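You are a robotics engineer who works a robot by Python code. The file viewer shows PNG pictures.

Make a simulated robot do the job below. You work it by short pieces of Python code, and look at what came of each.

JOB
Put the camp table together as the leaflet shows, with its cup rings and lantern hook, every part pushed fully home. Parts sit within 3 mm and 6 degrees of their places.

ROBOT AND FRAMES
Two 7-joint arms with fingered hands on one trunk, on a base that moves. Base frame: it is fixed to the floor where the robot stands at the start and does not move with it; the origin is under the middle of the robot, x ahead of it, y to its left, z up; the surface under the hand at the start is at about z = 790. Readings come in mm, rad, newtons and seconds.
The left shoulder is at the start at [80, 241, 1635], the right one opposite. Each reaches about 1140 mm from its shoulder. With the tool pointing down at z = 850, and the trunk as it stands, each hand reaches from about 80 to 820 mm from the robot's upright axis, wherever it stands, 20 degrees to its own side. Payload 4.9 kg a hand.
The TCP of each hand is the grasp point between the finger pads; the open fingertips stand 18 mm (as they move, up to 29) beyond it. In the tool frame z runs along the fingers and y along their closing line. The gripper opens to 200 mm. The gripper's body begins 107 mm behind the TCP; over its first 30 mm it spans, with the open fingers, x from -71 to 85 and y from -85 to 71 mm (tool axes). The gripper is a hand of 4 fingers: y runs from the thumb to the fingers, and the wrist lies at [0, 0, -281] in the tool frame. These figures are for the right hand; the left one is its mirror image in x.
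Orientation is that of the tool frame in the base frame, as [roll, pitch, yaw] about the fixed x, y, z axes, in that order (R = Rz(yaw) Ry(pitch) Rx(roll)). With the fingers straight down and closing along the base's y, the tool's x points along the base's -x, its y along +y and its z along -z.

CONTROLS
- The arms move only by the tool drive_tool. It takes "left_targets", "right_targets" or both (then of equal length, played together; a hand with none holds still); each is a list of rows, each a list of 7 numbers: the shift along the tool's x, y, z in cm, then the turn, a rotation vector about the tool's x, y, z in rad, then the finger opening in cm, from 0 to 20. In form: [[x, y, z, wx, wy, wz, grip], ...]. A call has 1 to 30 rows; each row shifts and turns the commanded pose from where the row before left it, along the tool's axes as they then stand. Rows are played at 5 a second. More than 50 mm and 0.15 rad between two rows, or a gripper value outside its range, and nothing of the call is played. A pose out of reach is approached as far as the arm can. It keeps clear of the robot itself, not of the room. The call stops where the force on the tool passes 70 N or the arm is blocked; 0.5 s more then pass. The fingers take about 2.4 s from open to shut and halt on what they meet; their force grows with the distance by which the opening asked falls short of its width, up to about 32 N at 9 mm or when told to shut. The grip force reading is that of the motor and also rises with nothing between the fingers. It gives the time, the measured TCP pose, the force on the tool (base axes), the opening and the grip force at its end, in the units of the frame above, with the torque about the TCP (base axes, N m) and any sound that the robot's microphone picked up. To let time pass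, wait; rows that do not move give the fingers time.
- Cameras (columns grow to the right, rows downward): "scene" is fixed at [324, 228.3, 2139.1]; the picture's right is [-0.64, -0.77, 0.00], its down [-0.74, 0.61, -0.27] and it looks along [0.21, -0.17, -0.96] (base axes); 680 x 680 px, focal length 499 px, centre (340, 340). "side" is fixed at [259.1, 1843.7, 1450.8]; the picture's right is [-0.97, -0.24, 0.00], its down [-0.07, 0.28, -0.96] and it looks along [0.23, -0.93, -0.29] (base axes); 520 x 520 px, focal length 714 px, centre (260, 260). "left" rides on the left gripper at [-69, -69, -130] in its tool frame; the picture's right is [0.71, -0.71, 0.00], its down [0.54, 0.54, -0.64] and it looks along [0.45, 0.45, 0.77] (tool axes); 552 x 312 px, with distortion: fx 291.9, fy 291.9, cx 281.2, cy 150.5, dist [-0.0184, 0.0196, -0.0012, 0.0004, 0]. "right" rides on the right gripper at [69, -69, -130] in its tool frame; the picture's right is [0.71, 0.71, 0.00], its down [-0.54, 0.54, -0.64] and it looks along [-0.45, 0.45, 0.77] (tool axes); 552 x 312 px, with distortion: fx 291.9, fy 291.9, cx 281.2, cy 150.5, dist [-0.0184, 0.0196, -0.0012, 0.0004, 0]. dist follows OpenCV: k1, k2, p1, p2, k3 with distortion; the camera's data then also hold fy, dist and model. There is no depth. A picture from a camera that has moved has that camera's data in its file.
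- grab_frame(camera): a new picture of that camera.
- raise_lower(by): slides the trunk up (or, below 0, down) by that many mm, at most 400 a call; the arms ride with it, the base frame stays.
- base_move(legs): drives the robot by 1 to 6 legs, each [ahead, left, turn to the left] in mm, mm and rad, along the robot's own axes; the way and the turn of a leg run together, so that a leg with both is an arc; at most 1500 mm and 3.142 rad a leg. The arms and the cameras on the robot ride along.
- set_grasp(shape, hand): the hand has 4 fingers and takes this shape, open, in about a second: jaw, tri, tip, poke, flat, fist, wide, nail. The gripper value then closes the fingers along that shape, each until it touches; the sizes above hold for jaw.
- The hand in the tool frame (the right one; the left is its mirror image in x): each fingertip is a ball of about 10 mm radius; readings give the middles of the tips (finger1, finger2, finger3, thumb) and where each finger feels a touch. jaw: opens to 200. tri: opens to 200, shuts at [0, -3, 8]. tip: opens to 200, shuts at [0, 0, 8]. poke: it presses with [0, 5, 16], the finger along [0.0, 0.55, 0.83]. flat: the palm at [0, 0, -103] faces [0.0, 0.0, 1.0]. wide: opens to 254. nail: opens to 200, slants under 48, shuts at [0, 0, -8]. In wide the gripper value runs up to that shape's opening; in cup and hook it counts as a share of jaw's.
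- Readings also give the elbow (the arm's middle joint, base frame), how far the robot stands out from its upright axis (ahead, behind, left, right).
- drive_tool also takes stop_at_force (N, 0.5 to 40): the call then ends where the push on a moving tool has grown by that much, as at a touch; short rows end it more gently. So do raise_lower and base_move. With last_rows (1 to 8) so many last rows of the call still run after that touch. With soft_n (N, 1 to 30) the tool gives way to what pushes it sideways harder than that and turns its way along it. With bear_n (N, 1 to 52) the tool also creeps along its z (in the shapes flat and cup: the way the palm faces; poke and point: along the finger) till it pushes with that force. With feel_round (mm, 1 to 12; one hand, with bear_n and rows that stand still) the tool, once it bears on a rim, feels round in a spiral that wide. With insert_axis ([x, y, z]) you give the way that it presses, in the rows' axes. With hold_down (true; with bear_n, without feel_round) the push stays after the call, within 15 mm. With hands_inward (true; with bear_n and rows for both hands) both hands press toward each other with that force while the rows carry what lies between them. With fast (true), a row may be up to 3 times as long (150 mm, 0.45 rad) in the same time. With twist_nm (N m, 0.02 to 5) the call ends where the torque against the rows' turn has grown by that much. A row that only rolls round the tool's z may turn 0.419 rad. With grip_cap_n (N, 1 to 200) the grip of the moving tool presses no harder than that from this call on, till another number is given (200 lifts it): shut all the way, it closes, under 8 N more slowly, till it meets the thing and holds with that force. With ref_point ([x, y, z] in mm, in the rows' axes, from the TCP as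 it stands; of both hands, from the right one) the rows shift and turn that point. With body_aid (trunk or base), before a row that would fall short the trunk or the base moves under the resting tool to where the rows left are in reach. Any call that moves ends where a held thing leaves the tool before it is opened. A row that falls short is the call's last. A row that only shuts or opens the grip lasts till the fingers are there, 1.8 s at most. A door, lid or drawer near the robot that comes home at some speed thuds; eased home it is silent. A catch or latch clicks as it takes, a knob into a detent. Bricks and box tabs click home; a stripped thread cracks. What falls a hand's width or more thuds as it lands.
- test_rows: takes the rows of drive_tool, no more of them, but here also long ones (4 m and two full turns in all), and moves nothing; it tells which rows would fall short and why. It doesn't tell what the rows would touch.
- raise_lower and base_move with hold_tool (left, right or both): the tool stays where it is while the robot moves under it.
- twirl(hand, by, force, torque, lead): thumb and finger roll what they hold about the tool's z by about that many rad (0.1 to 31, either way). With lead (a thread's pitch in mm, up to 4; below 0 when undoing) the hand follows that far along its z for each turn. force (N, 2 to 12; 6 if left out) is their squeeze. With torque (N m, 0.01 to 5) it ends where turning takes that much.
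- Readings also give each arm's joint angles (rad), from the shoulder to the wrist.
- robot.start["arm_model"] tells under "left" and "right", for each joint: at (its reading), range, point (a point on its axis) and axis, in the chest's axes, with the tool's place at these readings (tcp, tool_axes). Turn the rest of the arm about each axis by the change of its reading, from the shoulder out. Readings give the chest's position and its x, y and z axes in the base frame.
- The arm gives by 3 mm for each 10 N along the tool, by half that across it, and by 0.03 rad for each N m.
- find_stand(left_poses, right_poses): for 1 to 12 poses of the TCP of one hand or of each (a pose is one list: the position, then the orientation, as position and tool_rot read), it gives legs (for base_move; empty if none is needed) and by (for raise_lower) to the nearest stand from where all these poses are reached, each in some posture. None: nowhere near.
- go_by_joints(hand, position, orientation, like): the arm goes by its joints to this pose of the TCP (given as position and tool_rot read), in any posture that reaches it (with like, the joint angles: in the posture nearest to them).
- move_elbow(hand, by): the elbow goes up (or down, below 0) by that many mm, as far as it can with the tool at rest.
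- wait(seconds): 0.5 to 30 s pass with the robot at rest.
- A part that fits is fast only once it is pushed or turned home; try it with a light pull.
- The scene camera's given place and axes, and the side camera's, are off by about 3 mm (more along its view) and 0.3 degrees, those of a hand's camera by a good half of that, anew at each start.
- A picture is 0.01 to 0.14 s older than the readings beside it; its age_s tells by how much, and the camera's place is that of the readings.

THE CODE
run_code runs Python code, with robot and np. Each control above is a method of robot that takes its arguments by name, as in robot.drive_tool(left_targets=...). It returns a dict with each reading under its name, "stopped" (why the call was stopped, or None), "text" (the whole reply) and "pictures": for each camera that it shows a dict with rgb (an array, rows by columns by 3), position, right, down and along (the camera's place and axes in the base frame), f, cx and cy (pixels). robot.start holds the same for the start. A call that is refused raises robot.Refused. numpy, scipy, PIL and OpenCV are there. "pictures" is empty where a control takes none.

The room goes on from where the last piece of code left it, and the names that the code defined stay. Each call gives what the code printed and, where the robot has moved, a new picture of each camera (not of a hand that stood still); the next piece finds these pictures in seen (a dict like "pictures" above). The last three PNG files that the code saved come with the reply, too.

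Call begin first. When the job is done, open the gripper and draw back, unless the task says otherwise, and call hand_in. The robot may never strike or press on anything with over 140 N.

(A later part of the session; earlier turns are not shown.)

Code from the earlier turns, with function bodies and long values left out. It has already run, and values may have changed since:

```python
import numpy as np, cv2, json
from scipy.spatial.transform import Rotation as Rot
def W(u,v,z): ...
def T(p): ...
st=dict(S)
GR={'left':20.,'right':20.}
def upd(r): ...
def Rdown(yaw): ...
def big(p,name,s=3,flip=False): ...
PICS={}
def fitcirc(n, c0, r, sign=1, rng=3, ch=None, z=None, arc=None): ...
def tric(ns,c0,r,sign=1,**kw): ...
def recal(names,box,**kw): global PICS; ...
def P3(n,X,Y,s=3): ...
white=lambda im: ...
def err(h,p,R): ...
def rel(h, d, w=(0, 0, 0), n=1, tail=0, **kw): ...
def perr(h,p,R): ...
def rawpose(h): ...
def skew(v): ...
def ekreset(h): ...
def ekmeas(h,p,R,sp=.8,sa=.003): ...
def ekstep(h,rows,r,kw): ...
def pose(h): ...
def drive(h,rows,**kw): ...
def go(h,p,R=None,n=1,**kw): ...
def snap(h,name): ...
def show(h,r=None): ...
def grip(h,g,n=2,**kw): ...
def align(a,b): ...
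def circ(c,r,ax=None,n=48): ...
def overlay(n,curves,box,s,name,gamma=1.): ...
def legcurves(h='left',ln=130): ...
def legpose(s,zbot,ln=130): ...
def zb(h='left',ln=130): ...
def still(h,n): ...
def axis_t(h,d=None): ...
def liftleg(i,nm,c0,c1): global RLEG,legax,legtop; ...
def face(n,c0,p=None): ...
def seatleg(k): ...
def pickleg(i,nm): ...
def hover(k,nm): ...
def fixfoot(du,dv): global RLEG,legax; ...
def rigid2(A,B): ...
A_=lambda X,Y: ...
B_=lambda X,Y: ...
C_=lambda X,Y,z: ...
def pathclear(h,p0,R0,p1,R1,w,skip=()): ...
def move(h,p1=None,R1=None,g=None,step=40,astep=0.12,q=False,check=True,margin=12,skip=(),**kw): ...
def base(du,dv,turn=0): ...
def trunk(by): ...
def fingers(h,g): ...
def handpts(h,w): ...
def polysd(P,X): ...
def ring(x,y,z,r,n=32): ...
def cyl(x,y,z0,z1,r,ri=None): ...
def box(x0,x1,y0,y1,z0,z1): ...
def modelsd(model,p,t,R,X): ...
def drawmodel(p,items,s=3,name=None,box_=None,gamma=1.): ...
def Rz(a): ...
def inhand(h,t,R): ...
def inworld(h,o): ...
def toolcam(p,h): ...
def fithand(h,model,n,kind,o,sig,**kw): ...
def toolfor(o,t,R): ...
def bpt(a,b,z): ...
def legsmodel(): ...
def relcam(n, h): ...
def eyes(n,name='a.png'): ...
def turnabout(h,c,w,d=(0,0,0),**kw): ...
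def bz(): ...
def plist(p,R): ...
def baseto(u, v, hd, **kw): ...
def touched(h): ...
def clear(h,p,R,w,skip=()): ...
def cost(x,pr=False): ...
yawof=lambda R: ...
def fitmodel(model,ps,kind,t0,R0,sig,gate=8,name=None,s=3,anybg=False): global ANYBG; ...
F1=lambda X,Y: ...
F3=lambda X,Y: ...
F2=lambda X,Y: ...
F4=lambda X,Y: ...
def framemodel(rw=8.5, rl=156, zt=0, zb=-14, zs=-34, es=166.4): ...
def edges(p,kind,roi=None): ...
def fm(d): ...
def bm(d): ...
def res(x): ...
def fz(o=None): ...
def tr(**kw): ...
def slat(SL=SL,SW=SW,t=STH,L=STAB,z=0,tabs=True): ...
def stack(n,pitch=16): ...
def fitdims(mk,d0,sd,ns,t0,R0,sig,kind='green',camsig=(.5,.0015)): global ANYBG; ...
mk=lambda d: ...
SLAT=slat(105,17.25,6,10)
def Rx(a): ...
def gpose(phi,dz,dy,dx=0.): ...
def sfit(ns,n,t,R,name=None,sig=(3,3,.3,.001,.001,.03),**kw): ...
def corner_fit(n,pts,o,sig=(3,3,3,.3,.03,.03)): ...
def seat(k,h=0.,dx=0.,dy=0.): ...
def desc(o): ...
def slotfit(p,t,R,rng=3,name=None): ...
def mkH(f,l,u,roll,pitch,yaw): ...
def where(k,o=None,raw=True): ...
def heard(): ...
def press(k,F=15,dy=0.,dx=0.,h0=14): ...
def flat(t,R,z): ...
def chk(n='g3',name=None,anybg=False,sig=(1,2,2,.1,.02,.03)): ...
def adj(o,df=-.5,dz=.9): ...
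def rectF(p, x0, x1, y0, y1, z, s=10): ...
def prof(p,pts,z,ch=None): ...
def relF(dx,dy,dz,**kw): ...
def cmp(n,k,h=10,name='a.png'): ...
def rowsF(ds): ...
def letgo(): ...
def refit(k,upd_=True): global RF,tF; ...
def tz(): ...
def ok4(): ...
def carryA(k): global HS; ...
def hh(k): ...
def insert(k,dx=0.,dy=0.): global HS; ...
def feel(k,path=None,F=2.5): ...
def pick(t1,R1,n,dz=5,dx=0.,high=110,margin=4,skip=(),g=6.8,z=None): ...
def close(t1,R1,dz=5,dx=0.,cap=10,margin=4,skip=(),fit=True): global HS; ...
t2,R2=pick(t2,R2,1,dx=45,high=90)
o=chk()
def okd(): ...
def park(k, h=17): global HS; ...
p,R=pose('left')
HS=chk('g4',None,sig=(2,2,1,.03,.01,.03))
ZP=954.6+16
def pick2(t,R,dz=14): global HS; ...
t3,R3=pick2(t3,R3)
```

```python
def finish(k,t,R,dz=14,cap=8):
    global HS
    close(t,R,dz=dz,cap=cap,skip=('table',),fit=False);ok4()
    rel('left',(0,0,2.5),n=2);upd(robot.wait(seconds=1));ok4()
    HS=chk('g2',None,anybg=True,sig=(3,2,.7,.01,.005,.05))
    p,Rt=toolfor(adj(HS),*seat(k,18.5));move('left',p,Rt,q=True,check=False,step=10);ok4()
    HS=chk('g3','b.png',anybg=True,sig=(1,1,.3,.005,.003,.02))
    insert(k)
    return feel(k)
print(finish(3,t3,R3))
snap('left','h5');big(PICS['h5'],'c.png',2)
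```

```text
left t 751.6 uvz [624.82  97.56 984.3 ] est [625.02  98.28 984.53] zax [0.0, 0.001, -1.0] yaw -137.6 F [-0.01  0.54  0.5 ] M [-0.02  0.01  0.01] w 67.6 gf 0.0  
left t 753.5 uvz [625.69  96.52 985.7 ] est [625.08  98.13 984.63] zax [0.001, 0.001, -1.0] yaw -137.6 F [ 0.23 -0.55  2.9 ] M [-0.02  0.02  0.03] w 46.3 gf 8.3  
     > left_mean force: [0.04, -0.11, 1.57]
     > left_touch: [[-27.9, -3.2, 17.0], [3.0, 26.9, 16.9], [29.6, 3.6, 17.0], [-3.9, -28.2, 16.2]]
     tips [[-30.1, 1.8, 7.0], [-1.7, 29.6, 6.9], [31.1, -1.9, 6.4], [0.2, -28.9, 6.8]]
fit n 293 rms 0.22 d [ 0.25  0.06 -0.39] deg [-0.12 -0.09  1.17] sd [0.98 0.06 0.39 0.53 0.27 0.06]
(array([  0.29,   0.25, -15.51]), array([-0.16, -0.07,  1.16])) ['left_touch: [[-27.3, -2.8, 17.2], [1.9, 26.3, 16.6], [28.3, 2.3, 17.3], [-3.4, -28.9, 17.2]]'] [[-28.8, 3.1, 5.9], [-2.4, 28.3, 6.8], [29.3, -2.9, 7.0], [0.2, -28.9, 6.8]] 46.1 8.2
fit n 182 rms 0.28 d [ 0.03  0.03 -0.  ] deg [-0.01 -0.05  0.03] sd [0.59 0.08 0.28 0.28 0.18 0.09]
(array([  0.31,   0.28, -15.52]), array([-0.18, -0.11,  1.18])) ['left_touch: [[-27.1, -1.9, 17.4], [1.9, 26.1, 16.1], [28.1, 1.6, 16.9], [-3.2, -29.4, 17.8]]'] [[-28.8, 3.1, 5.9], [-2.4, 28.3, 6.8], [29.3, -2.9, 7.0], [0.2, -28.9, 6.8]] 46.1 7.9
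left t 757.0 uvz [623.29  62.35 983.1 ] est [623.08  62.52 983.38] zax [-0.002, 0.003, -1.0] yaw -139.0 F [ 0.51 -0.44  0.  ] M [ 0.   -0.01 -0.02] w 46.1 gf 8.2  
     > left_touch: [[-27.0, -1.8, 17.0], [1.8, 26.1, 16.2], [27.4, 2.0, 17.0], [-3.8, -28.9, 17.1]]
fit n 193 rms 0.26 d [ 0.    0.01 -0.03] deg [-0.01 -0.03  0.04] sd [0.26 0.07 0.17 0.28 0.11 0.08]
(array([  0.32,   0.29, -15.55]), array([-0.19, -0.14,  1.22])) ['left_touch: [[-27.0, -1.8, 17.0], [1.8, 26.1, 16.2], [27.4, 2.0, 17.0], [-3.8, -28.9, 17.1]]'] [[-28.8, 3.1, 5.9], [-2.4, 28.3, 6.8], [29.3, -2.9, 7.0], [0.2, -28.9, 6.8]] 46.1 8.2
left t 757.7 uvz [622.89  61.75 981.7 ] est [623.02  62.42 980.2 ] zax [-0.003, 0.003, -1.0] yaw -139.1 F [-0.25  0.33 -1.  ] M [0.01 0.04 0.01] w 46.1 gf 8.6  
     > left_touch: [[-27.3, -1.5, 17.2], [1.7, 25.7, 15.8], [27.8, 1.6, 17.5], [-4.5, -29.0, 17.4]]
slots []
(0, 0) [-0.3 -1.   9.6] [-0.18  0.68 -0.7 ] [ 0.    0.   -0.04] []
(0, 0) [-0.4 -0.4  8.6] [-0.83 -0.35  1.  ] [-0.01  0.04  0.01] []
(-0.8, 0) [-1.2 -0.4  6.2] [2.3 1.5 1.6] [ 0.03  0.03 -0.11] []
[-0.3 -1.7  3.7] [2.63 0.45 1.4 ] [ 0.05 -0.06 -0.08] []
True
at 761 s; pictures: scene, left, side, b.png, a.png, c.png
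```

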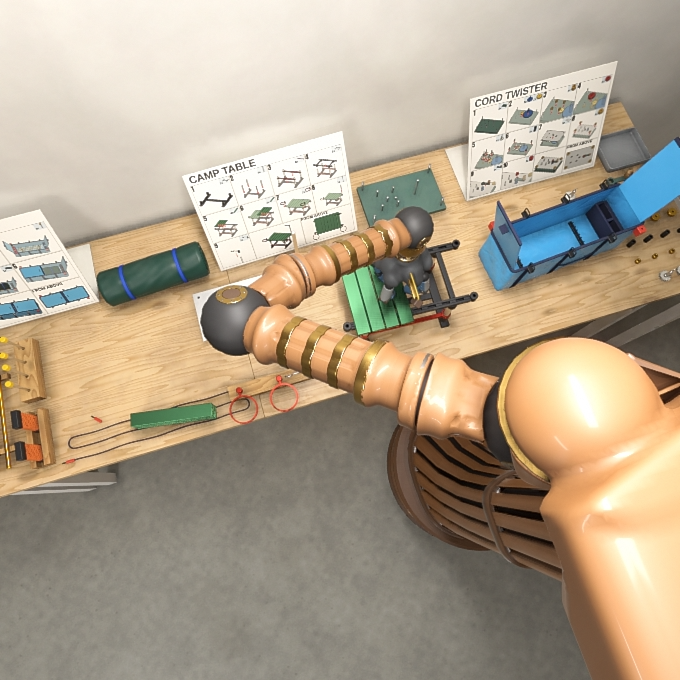

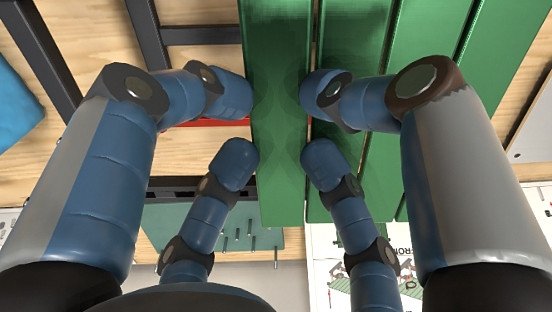

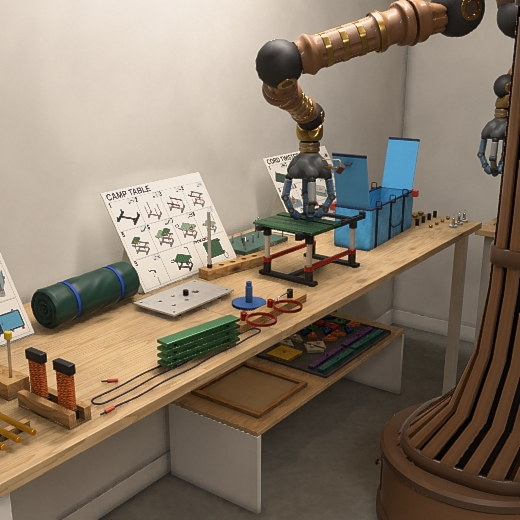

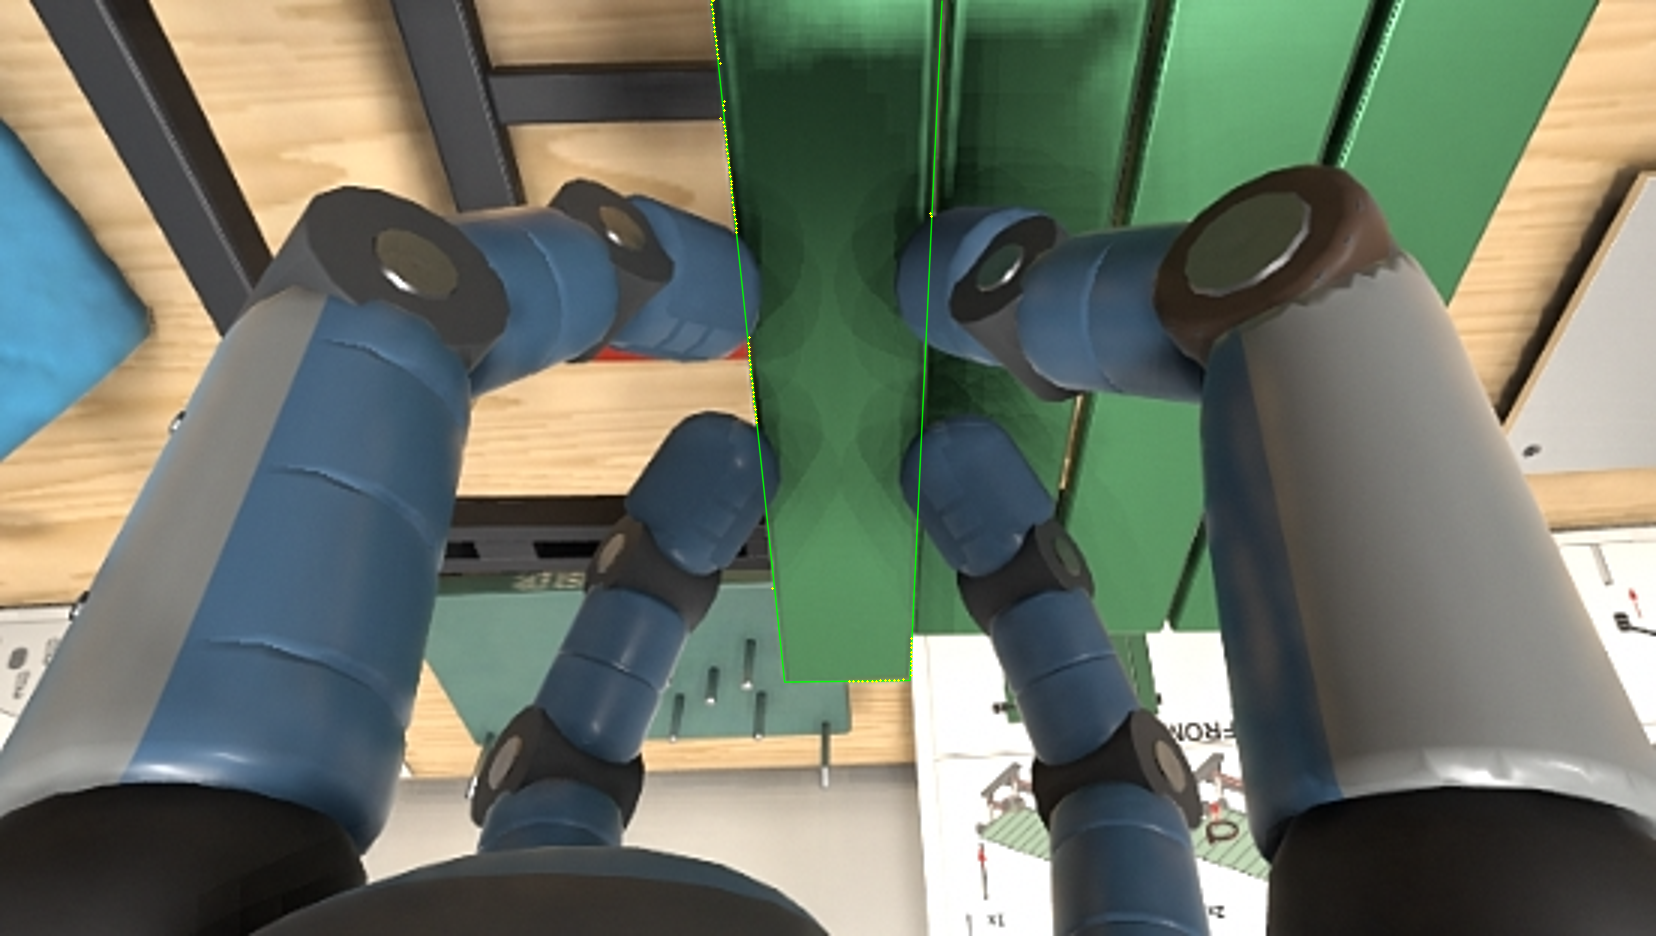

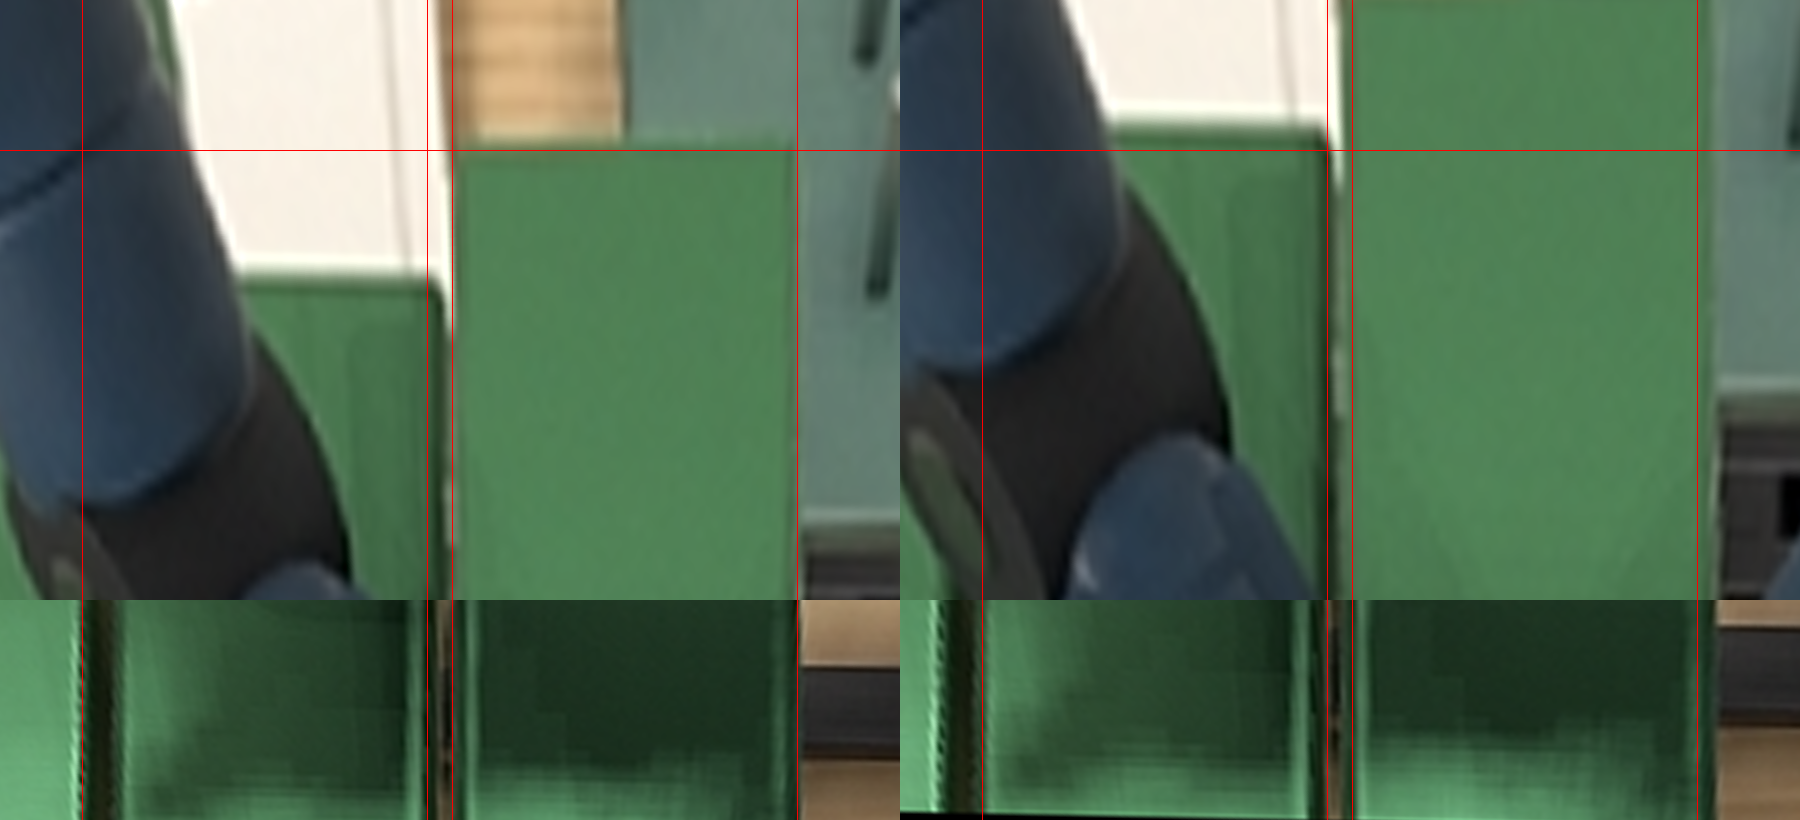

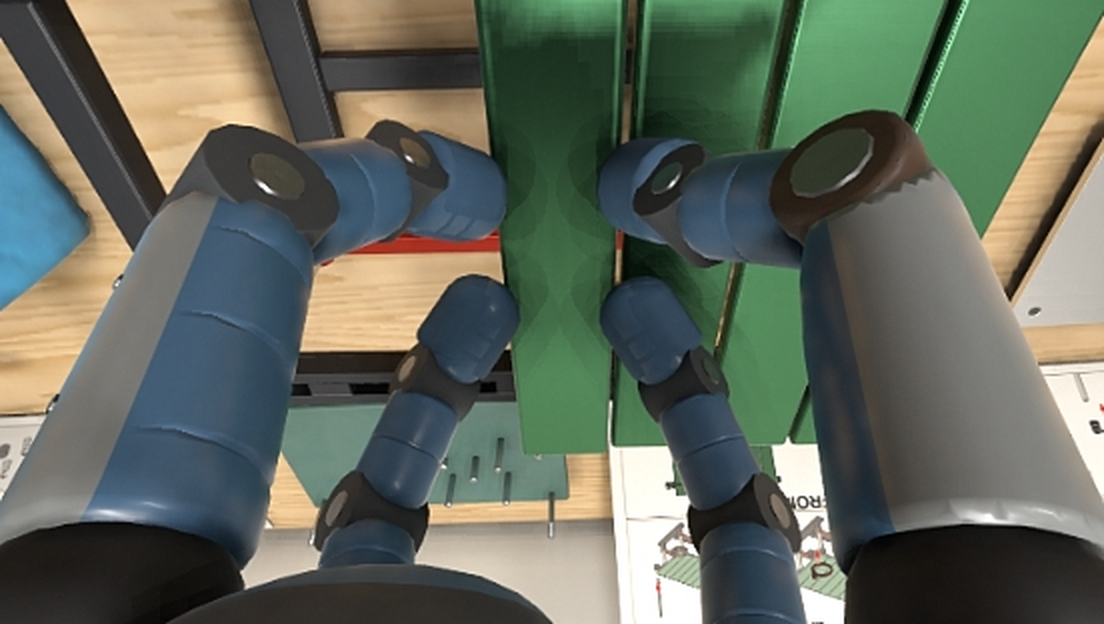

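```python
letgo()
h_=press(3)
rel('left',(0,0,30),n=2);ekreset('left')
refit(4)
move('left',W(600,150,1120),q=True,g=9)
baseto(110,230,0.)
show('left');show('right');print(st['left_joint angles'],T(st['left_elbow']))
for nm,pp,yw in(('B',(500,750,811),-45),('B2',(500,750,811),-225),('k7',(615,-85,975),-138),('pole',(690,-125,1100),-135)):
    print(nm,robot.find_stand(left_poses=[[*map(float,W(*pp)),*map(float,Rot.from_matrix(Rdown(np.radians(yw))).as_euler('xyz'))]])['text'][:150])
```

```text
[] ['left_touch: [-, -, [35.1, 0.6, 18.7], [1.2, -39.5, 19.4]]'] 58.4
left t 767.5 uvz [623.53  63.32 986.4 ] est [623.02  63.   987.44] zax [0.0, 0.001, -1.0] yaw -137.6 F [0.55 0.77 0.  ] M [ 0.01 -0.02 -0.04] w 4.1 gf 0.2  
press 3 touch 2.7 end 2.2 ['heard: snap'] [] [-0.6  1.7 16.4] [[-12.9, 0.5, 8.1], [-0.4, 13.5, 7.7], [13.0, -0.2, 9.0], [0.0, -12.1, 7.5]]
left t 772.8 uvz [ 576.71   39.19 1024.4 ] est [ 576.67   38.67 1024.17] zax [-0.002, -0.002, -1.0] yaw -137.4 F [-0.21  0.24  0.2 ] M [-0.02 -0.03  0.05] w 63.1 gf 0.0  
[(75.0, 4.0, -0.18, 0.49), (75.0, 5.0, -0.18, 0.12), (75.0, 7.0, -0.55, 0.01), (-75.0, 4.0, 0.08, 0.45), (-75.0, 5.0, -0.07, 0.39)]
left t 775.0 uvz [ 612.25   26.52 1009.2 ] est [ 611.46   26.47 1008.94] zax [-0.002, -0.001, -1.0] yaw -137.5 F [-0.73  0.45  0.5 ] M [ 0.02 -0.01 -0.02] w 138.9 gf 0.1  
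[(75.0, 4.0, 0.82, -0.09), (75.0, 5.0, 0.51, -0.04), (75.0, 6.0, 0.34, -0.51), (75.0, 7.0, 0.11, -0.64)]
frame shift [0.25 0.12] -0.13585992853827086
[622.17  44.52 947.8 ] [ 0.  0. -3.]
base uv [111.22 227.83] -0.2291831180523295 None
left t 780.1 uvz [ 594.33  526.17 1117.6 ] est [ 594.33  526.17 1117.6 ] zax [-0.001, 0.001, -1.0] yaw -137.4 F [-0.02 -0.22 -0.4 ] M [-0.04 -0.04  0.  ] w 91.3 gf 0.1  
right t 780.1 uvz [ 309.07 -309.43 1032.1 ] est [ 309.07 -309.43 1032.1 ] zax [-0.001, -0.001, -1.0] yaw -0.1 F [ 0.55  0.23 -0.3 ] M [-0.06 -0.02 -0.04] w 30.5 gf 0.0  
[1.206, 1.557, -1.922, 2.313, 1.316, -1.323, 0.316] [ 392.85  873.54 1510.8 ]
B legs: []
by: 0.0
B2 legs: []
by: 0.0
k7 legs: [[0.0, -75.0, 0.0]]
by: 0.0
pole legs: [[75.0, -75.0, 0.0]]
by: 0.0
at 780 s; pictures: scene, right, left, side
```

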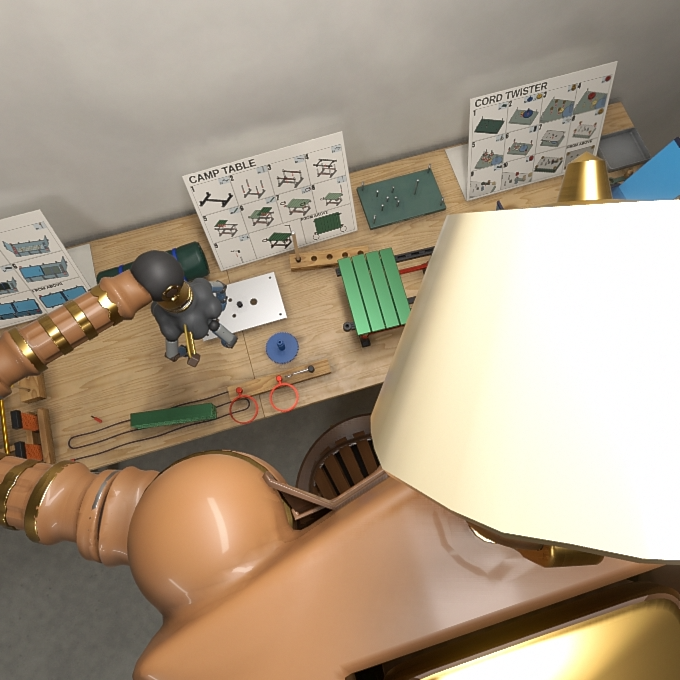

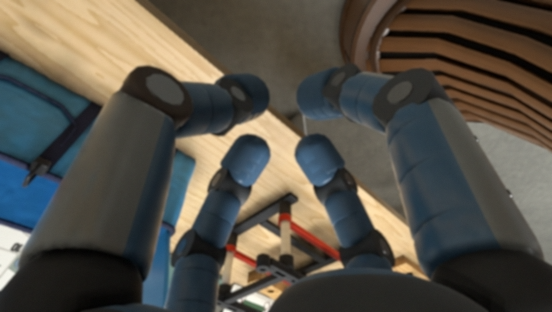

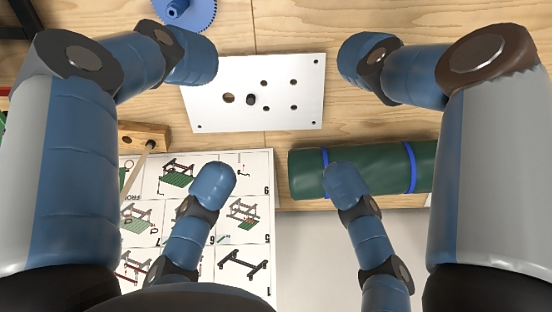

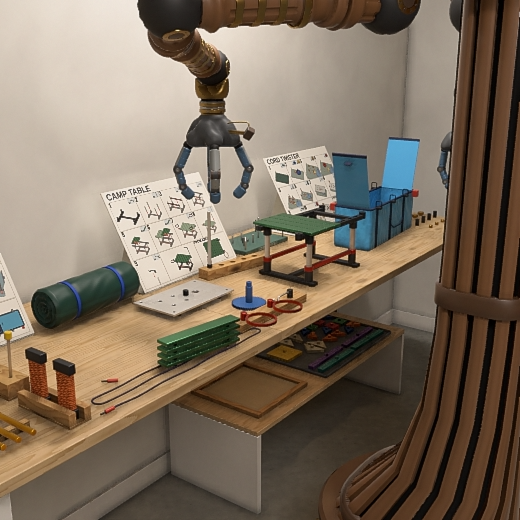

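```python
baseto(110,110,0.)
for nm,pp,yw in(('B',(500,750,811),-45),('k7',(615,-85,975),-138),('pole',(690,-125,1100),-135)):
    print(nm,robot.find_stand(left_poses=[[*map(float,W(*pp)),*map(float,Rot.from_matrix(Rdown(np.radians(yw))).as_euler('xyz'))]])['text'][:150])
move('left',W(500,640,1050),Rdown(np.radians(-70)),q=True,g=14)
move('left',W(500,650,1000),Rdown(np.radians(-45)),q=True);snap('left','sb0')
move('left',W(460,740,980),Rdown(np.radians(-90)),q=True);snap('left','sb1')
move('left',W(500,740,950),Rdown(np.radians(-45)),q=True);snap('left','sb2')
show('left')
big(PICS['sb0'],'a.png');big(PICS['sb1'],'b.png');big(PICS['sb2'],'c.png')
```

```text
base uv [110.5  112.64] -0.5156620156177414 None
B legs: []
by: 0.0
k7 legs: []
by: 0.0
pole legs: []
by: -100.0
left t 789.8 uvz [500.38 740.52 951.1 ] est [500.17 740.19 950.45] zax [0.001, -0.002, -1.0] yaw -44.9 F [0.4 0.6 0.4] M [ 0.01 -0.04 -0.03] w 137.2 gf 0.1
at 790 s; pictures: scene, right, left, side, a.png, b.png, c.png
```

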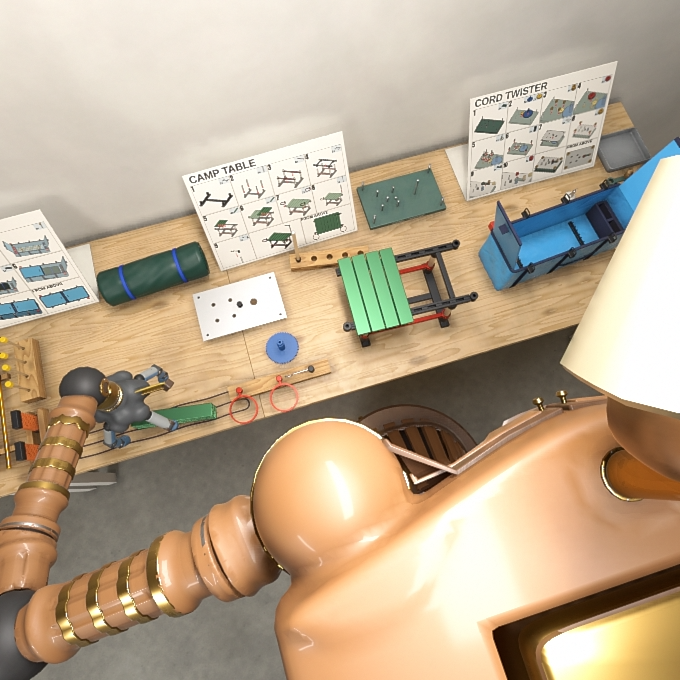

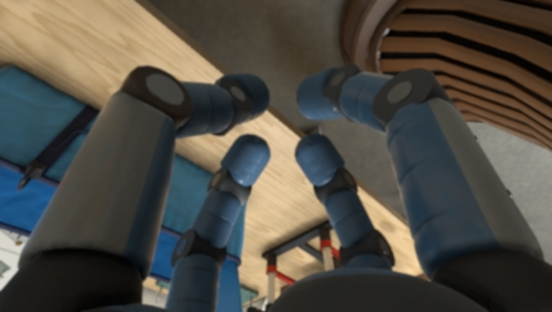

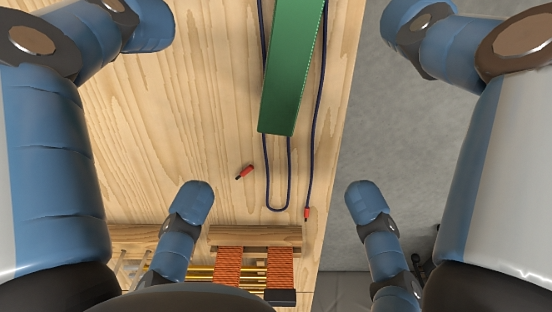

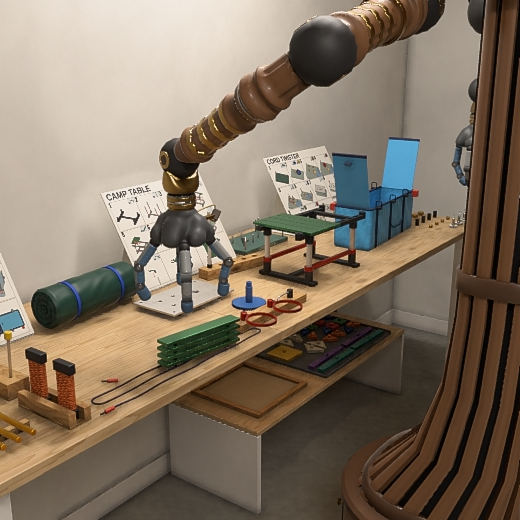

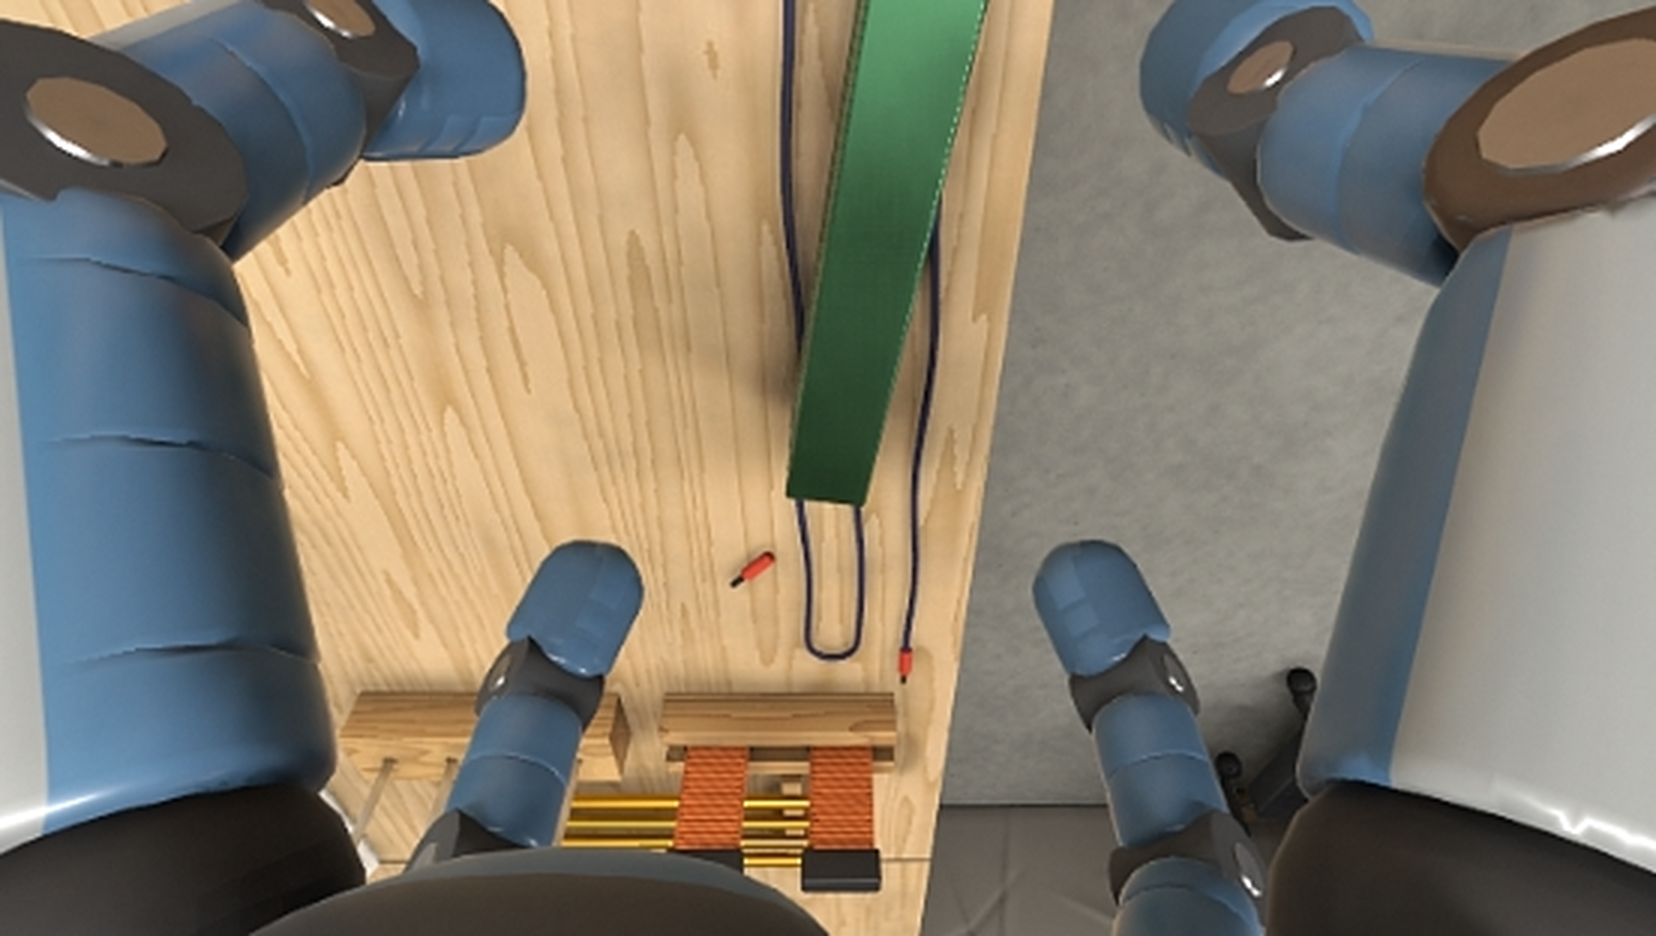

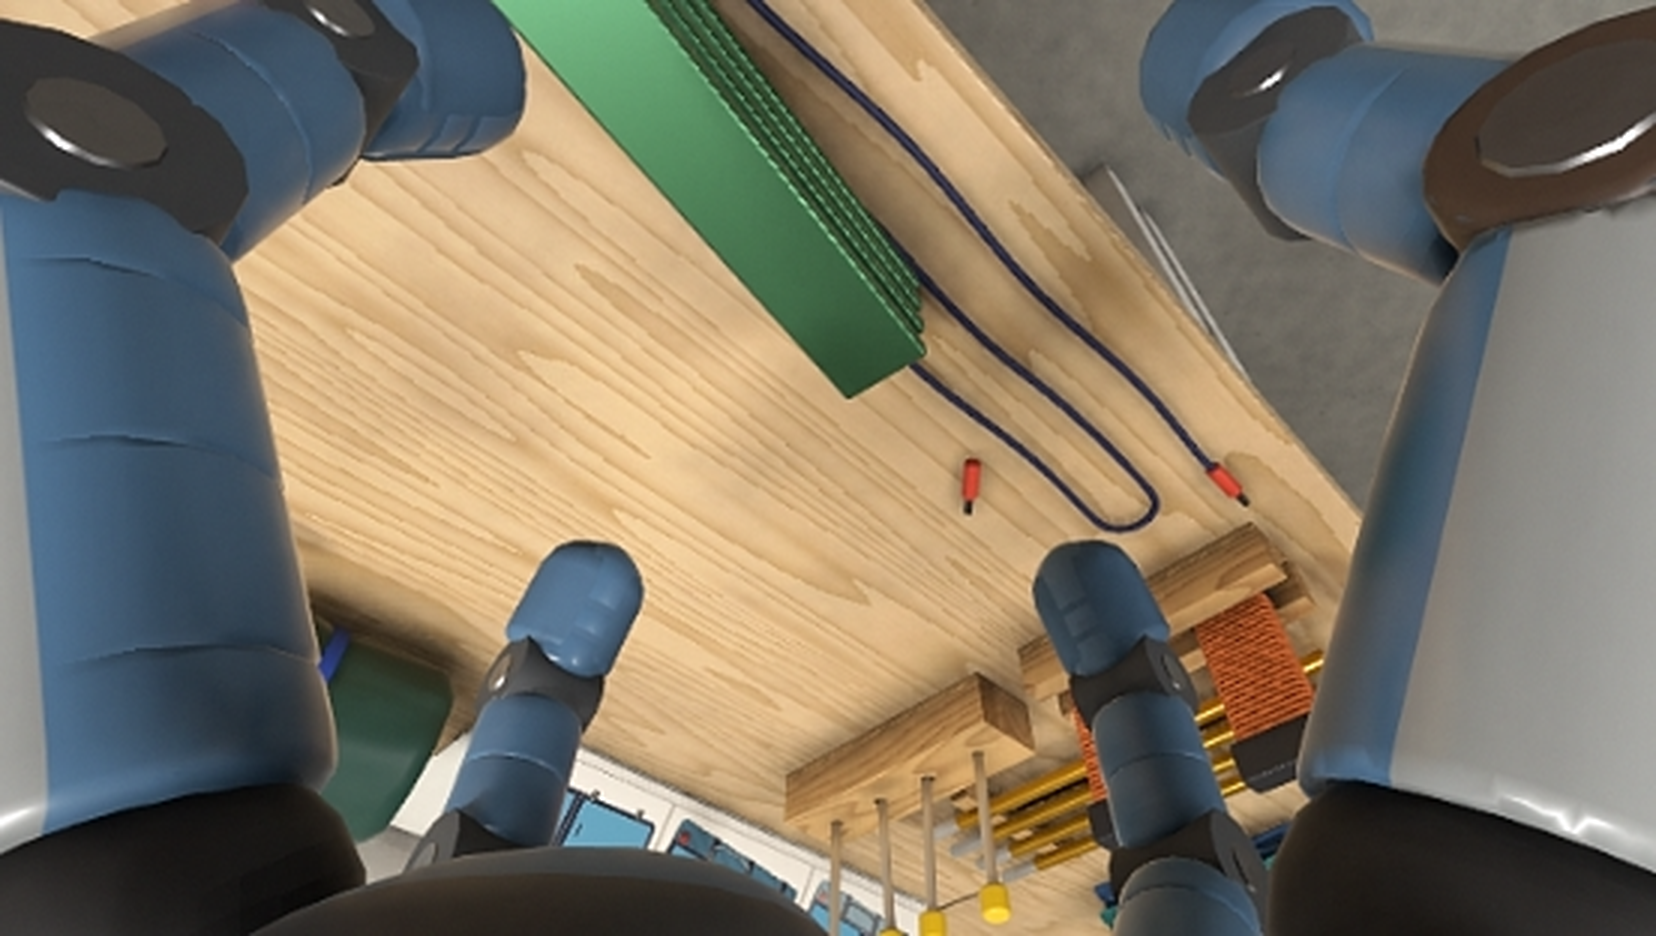

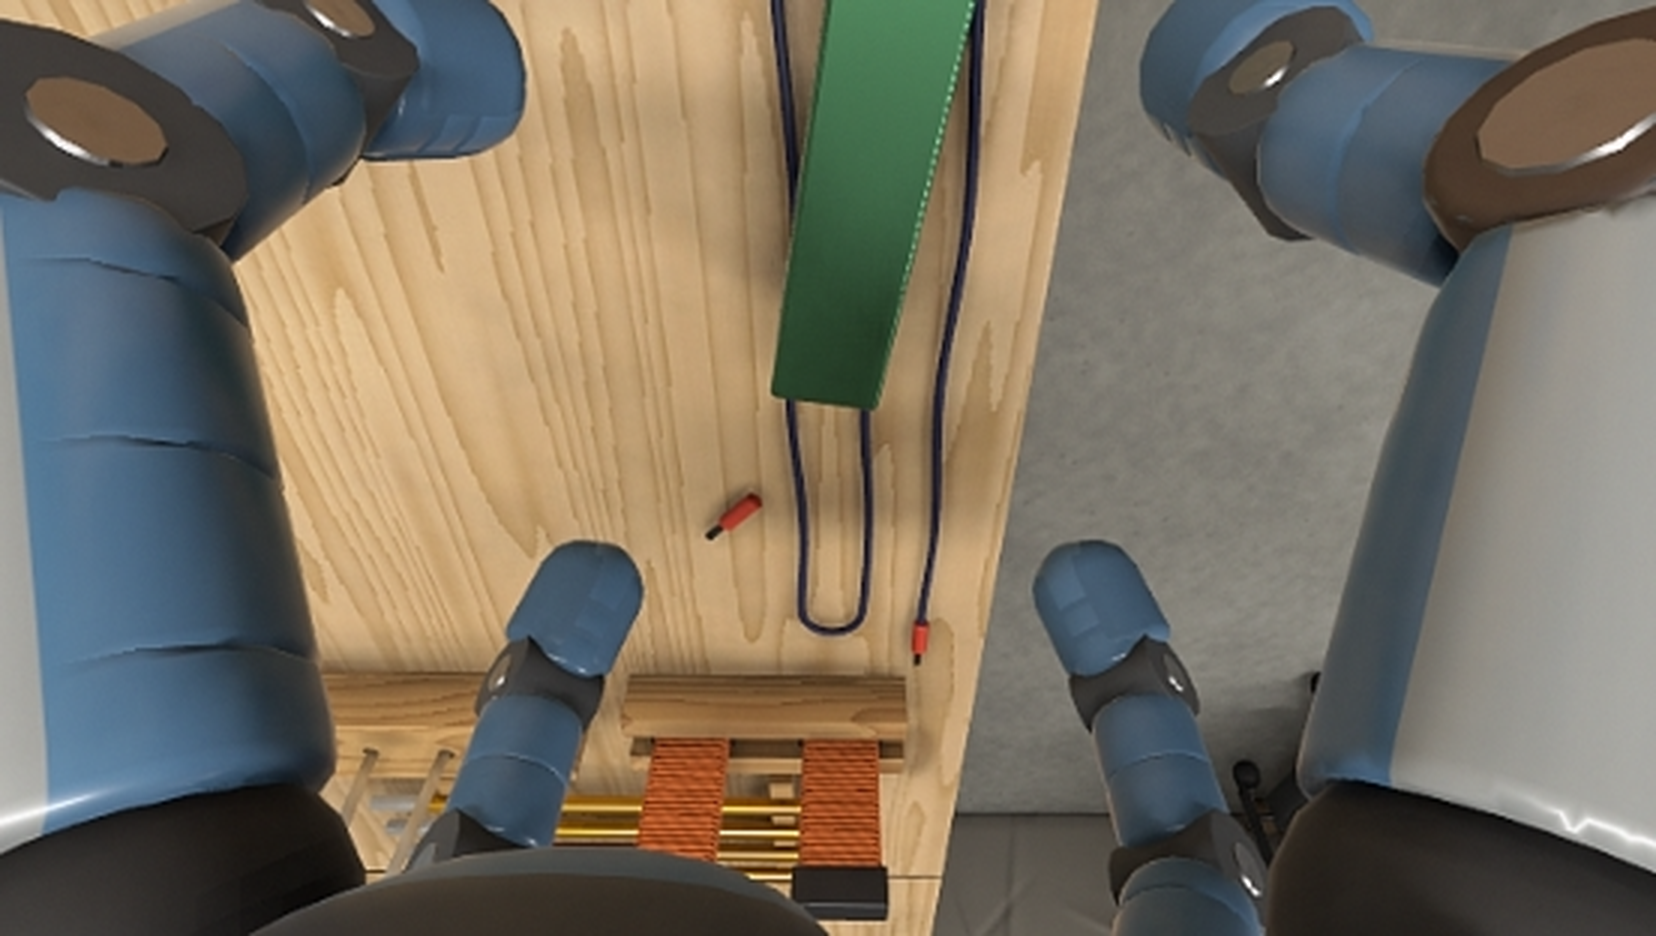

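```python
c1=tr(sb0=(787,496),sb1=(849,399),sb2=(772,394));c2=tr(sb0=(866,507),sb1=(927,354),sb2=(878,410));print(c1,c2)
e=(c1[0]+c2[0])/2;yaw=np.arctan2(*(c1[0]-c2[0])[[1,0]])+np.pi/2;print(np.degrees(yaw))
RB=Rz(yaw);tB=W(*e)-RB[:,0]*105
tB,RB=sfit(['sb0','sb1','sb2'],4,tB,RB,None,sig=(4,4,3,.01,.01,.05))
tB,RB=flat(tB,RB,854)
fingers('left',0.4)
p,R=toolfor(gpose(0,20,0),tB,RB)
go('left',p+[0,0,10],R)
rel('left',(0,0,-14),n=14,stop_at_force=1.5);show('left')
rel('left',(0,0,40));ekreset('left')
```

```text
(array([521.34, 807.71, 853.15]), array([0.2, 0.2, 0.2])) (array([487.55, 811.95, 855.48]), array([0.2, 0. , 0.2]))
82.84321034900546
fit n 858 rms 0.51 d [ 0.81  2.75 -0.16] deg [ 2.81  0.16 -1.95] sd [0.33 0.07 0.21 0.24 0.21 0.05]
slat [488.74 706.8  854.16] [ 2.81  0.21 80.9 ]
left t 796.8 uvz [489.73 706.37 882.2 ] est [488.99 706.68 883.52] zax [-0.0, -0.0, -1.0] yaw -54.1 F [ 0.28  0.12 -0.6 ] M [-0.    0.01  0.  ] w 3.3 gf 0.1  
left t 799.6 uvz [489.48 707.24 874.2 ] est [489.48 707.24 874.2 ] zax [-0.0, -0.002, -1.0] yaw -54.1 F [ 0.77 -0.55  1.4 ] M [0.02 0.02 0.  ] w 3.3 gf 0.1 STOP: stopped in row 11 (left hand): the force on the tool changed by as much as was asked; the commanded pose now lies on the row's line, as far along as the tool got
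at 800 s; pictures: scene, left, side
```

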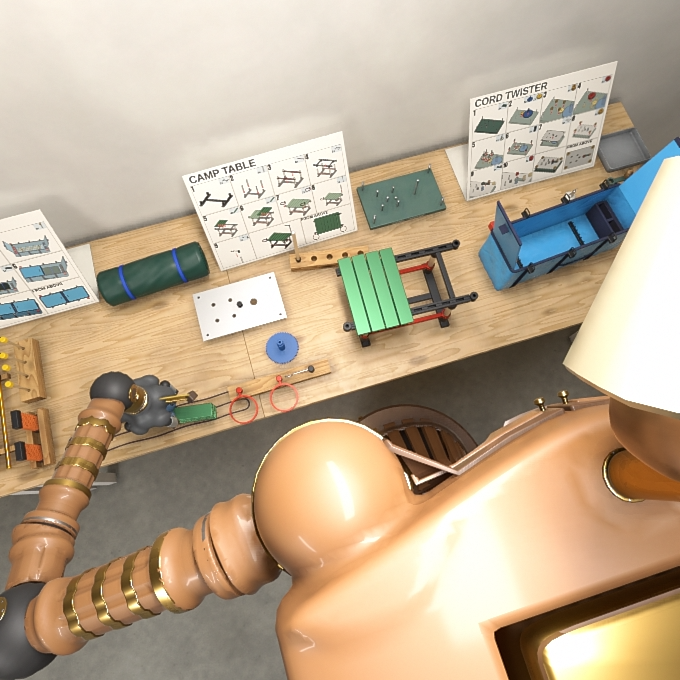

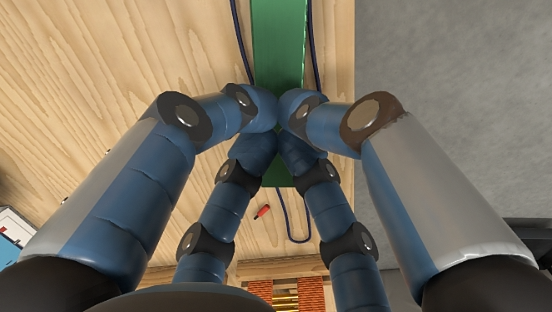

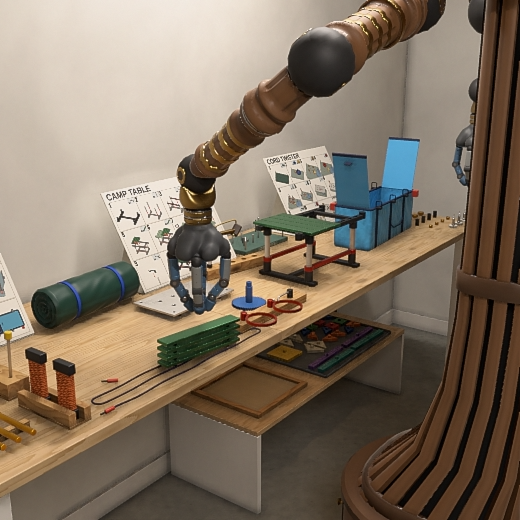

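```python
tB,RB=pick(tB,RB,4,high=0,z=854.4)
close(tB,RB)
rel('left',(0,0,4),n=2);upd(robot.wait(seconds=2));okd();o=chk()
```

```text
left t 802.5 uvz [490.03 706.17 914.  ] est [489.33 706.51 914.22] zax [-0.001, -0.0, -1.0] yaw -54.1 F [ 0.47  0.95 -1.4 ] M [ 0.   -0.01  0.02] w 66.9 gf 0.0  
fit n 384 rms 0.43 d [-0.43  0.43 -0.  ] deg [-0.    0.   -0.09] sd [0.26 0.06 0.01 0.01 0.01 0.07]
slat [488.24 706.45 853.2 ] [-0.    0.   80.81]
left t 803.3 uvz [489.76 706.82 881.1 ] est [488.66 706.54 881.32] zax [0.0, -0.001, -1.0] yaw -54.2 F [-0.05 -0.13 -0.4 ] M [-0.02 -0.03  0.01] w 66.9 gf 0.0  
fit n 443 rms 0.34 d [-0.34 -0.86 -0.  ] deg [ 0.    0.   -0.06] sd [0.24 0.04 0.01 0.01 0.01 0.05]
slat [489.04 705.97 853.2 ] [ 0.    0.   80.76]
left t 805.6 uvz [490.43 706.77 858.9 ] est [489.3  706.12 859.31] zax [0.0, -0.0, -1.0] yaw -54.2 F [ 0.12 -0.28 -1.  ] M [-0.01  0.02  0.02] w 66.9 gf 0.1  
left t 807.3 uvz [490.34 706.73 858.8 ] est [489.3  706.12 859.31] zax [0.0, -0.0, -1.0] yaw -54.2 F [0.46 0.19 0.9 ] M [ 0.04 -0.04 -0.01] w 49.5 gf 10.3  
     > left_mean force: [-0.31, -0.08, 0.32]
     > left_touch: [[-26.2, -1.4, 6.3], [1.5, 24.4, 5.6], [26.3, 1.8, 6.0], [-2.7, -28.1, 5.7]]
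     tips [[-29.2, 2.3, 6.0], [-1.5, 28.4, 6.2], [31.2, -1.1, 5.7], [-0.5, -31.5, 6.8]]
fit n 323 rms 0.21 d [ 1.18 -0.13  1.14] deg [0.23 0.24 0.95] sd [1.24 0.1  0.56 1.05 0.56 0.09]
(array([ 1.  ,  0.11, -4.97]), array([0.24, 0.22, 0.93])) ['left_touch: [[-26.2, -1.4, 6.3], [1.5, 24.4, 5.6], [26.3, 1.8, 6.0], [-2.7, -28.1, 5.7]]'] [[-29.2, 2.3, 6.0], [-1.5, 28.4, 6.2], [31.2, -1.1, 5.7], [-0.5, -31.5, 6.8]] 49.5 10.3
fit n 327 rms 0.25 d [ 0.19 -1.18 -1.7 ] deg [ 0.35  0.27 -0.13] sd [0.85 0.08 0.5  1.13 0.42 0.08]
(array([ 1.2 , -1.05, -6.68]), array([0.59, 0.49, 0.8 ])) ['left_touch: [[-27.7, -0.7, 5.8], [1.0, 27.2, 6.2], [27.6, 2.8, 6.3], [-3.4, -27.3, 7.2]]'] [[-30.4, 1.2, 5.5], [-1.0, 30.3, 5.8], [30.4, -1.0, 5.7], [0.3, -31.2, 7.3]] 50.0 9.4
at 810 s; pictures: scene, left, side, a.png, b.png
```

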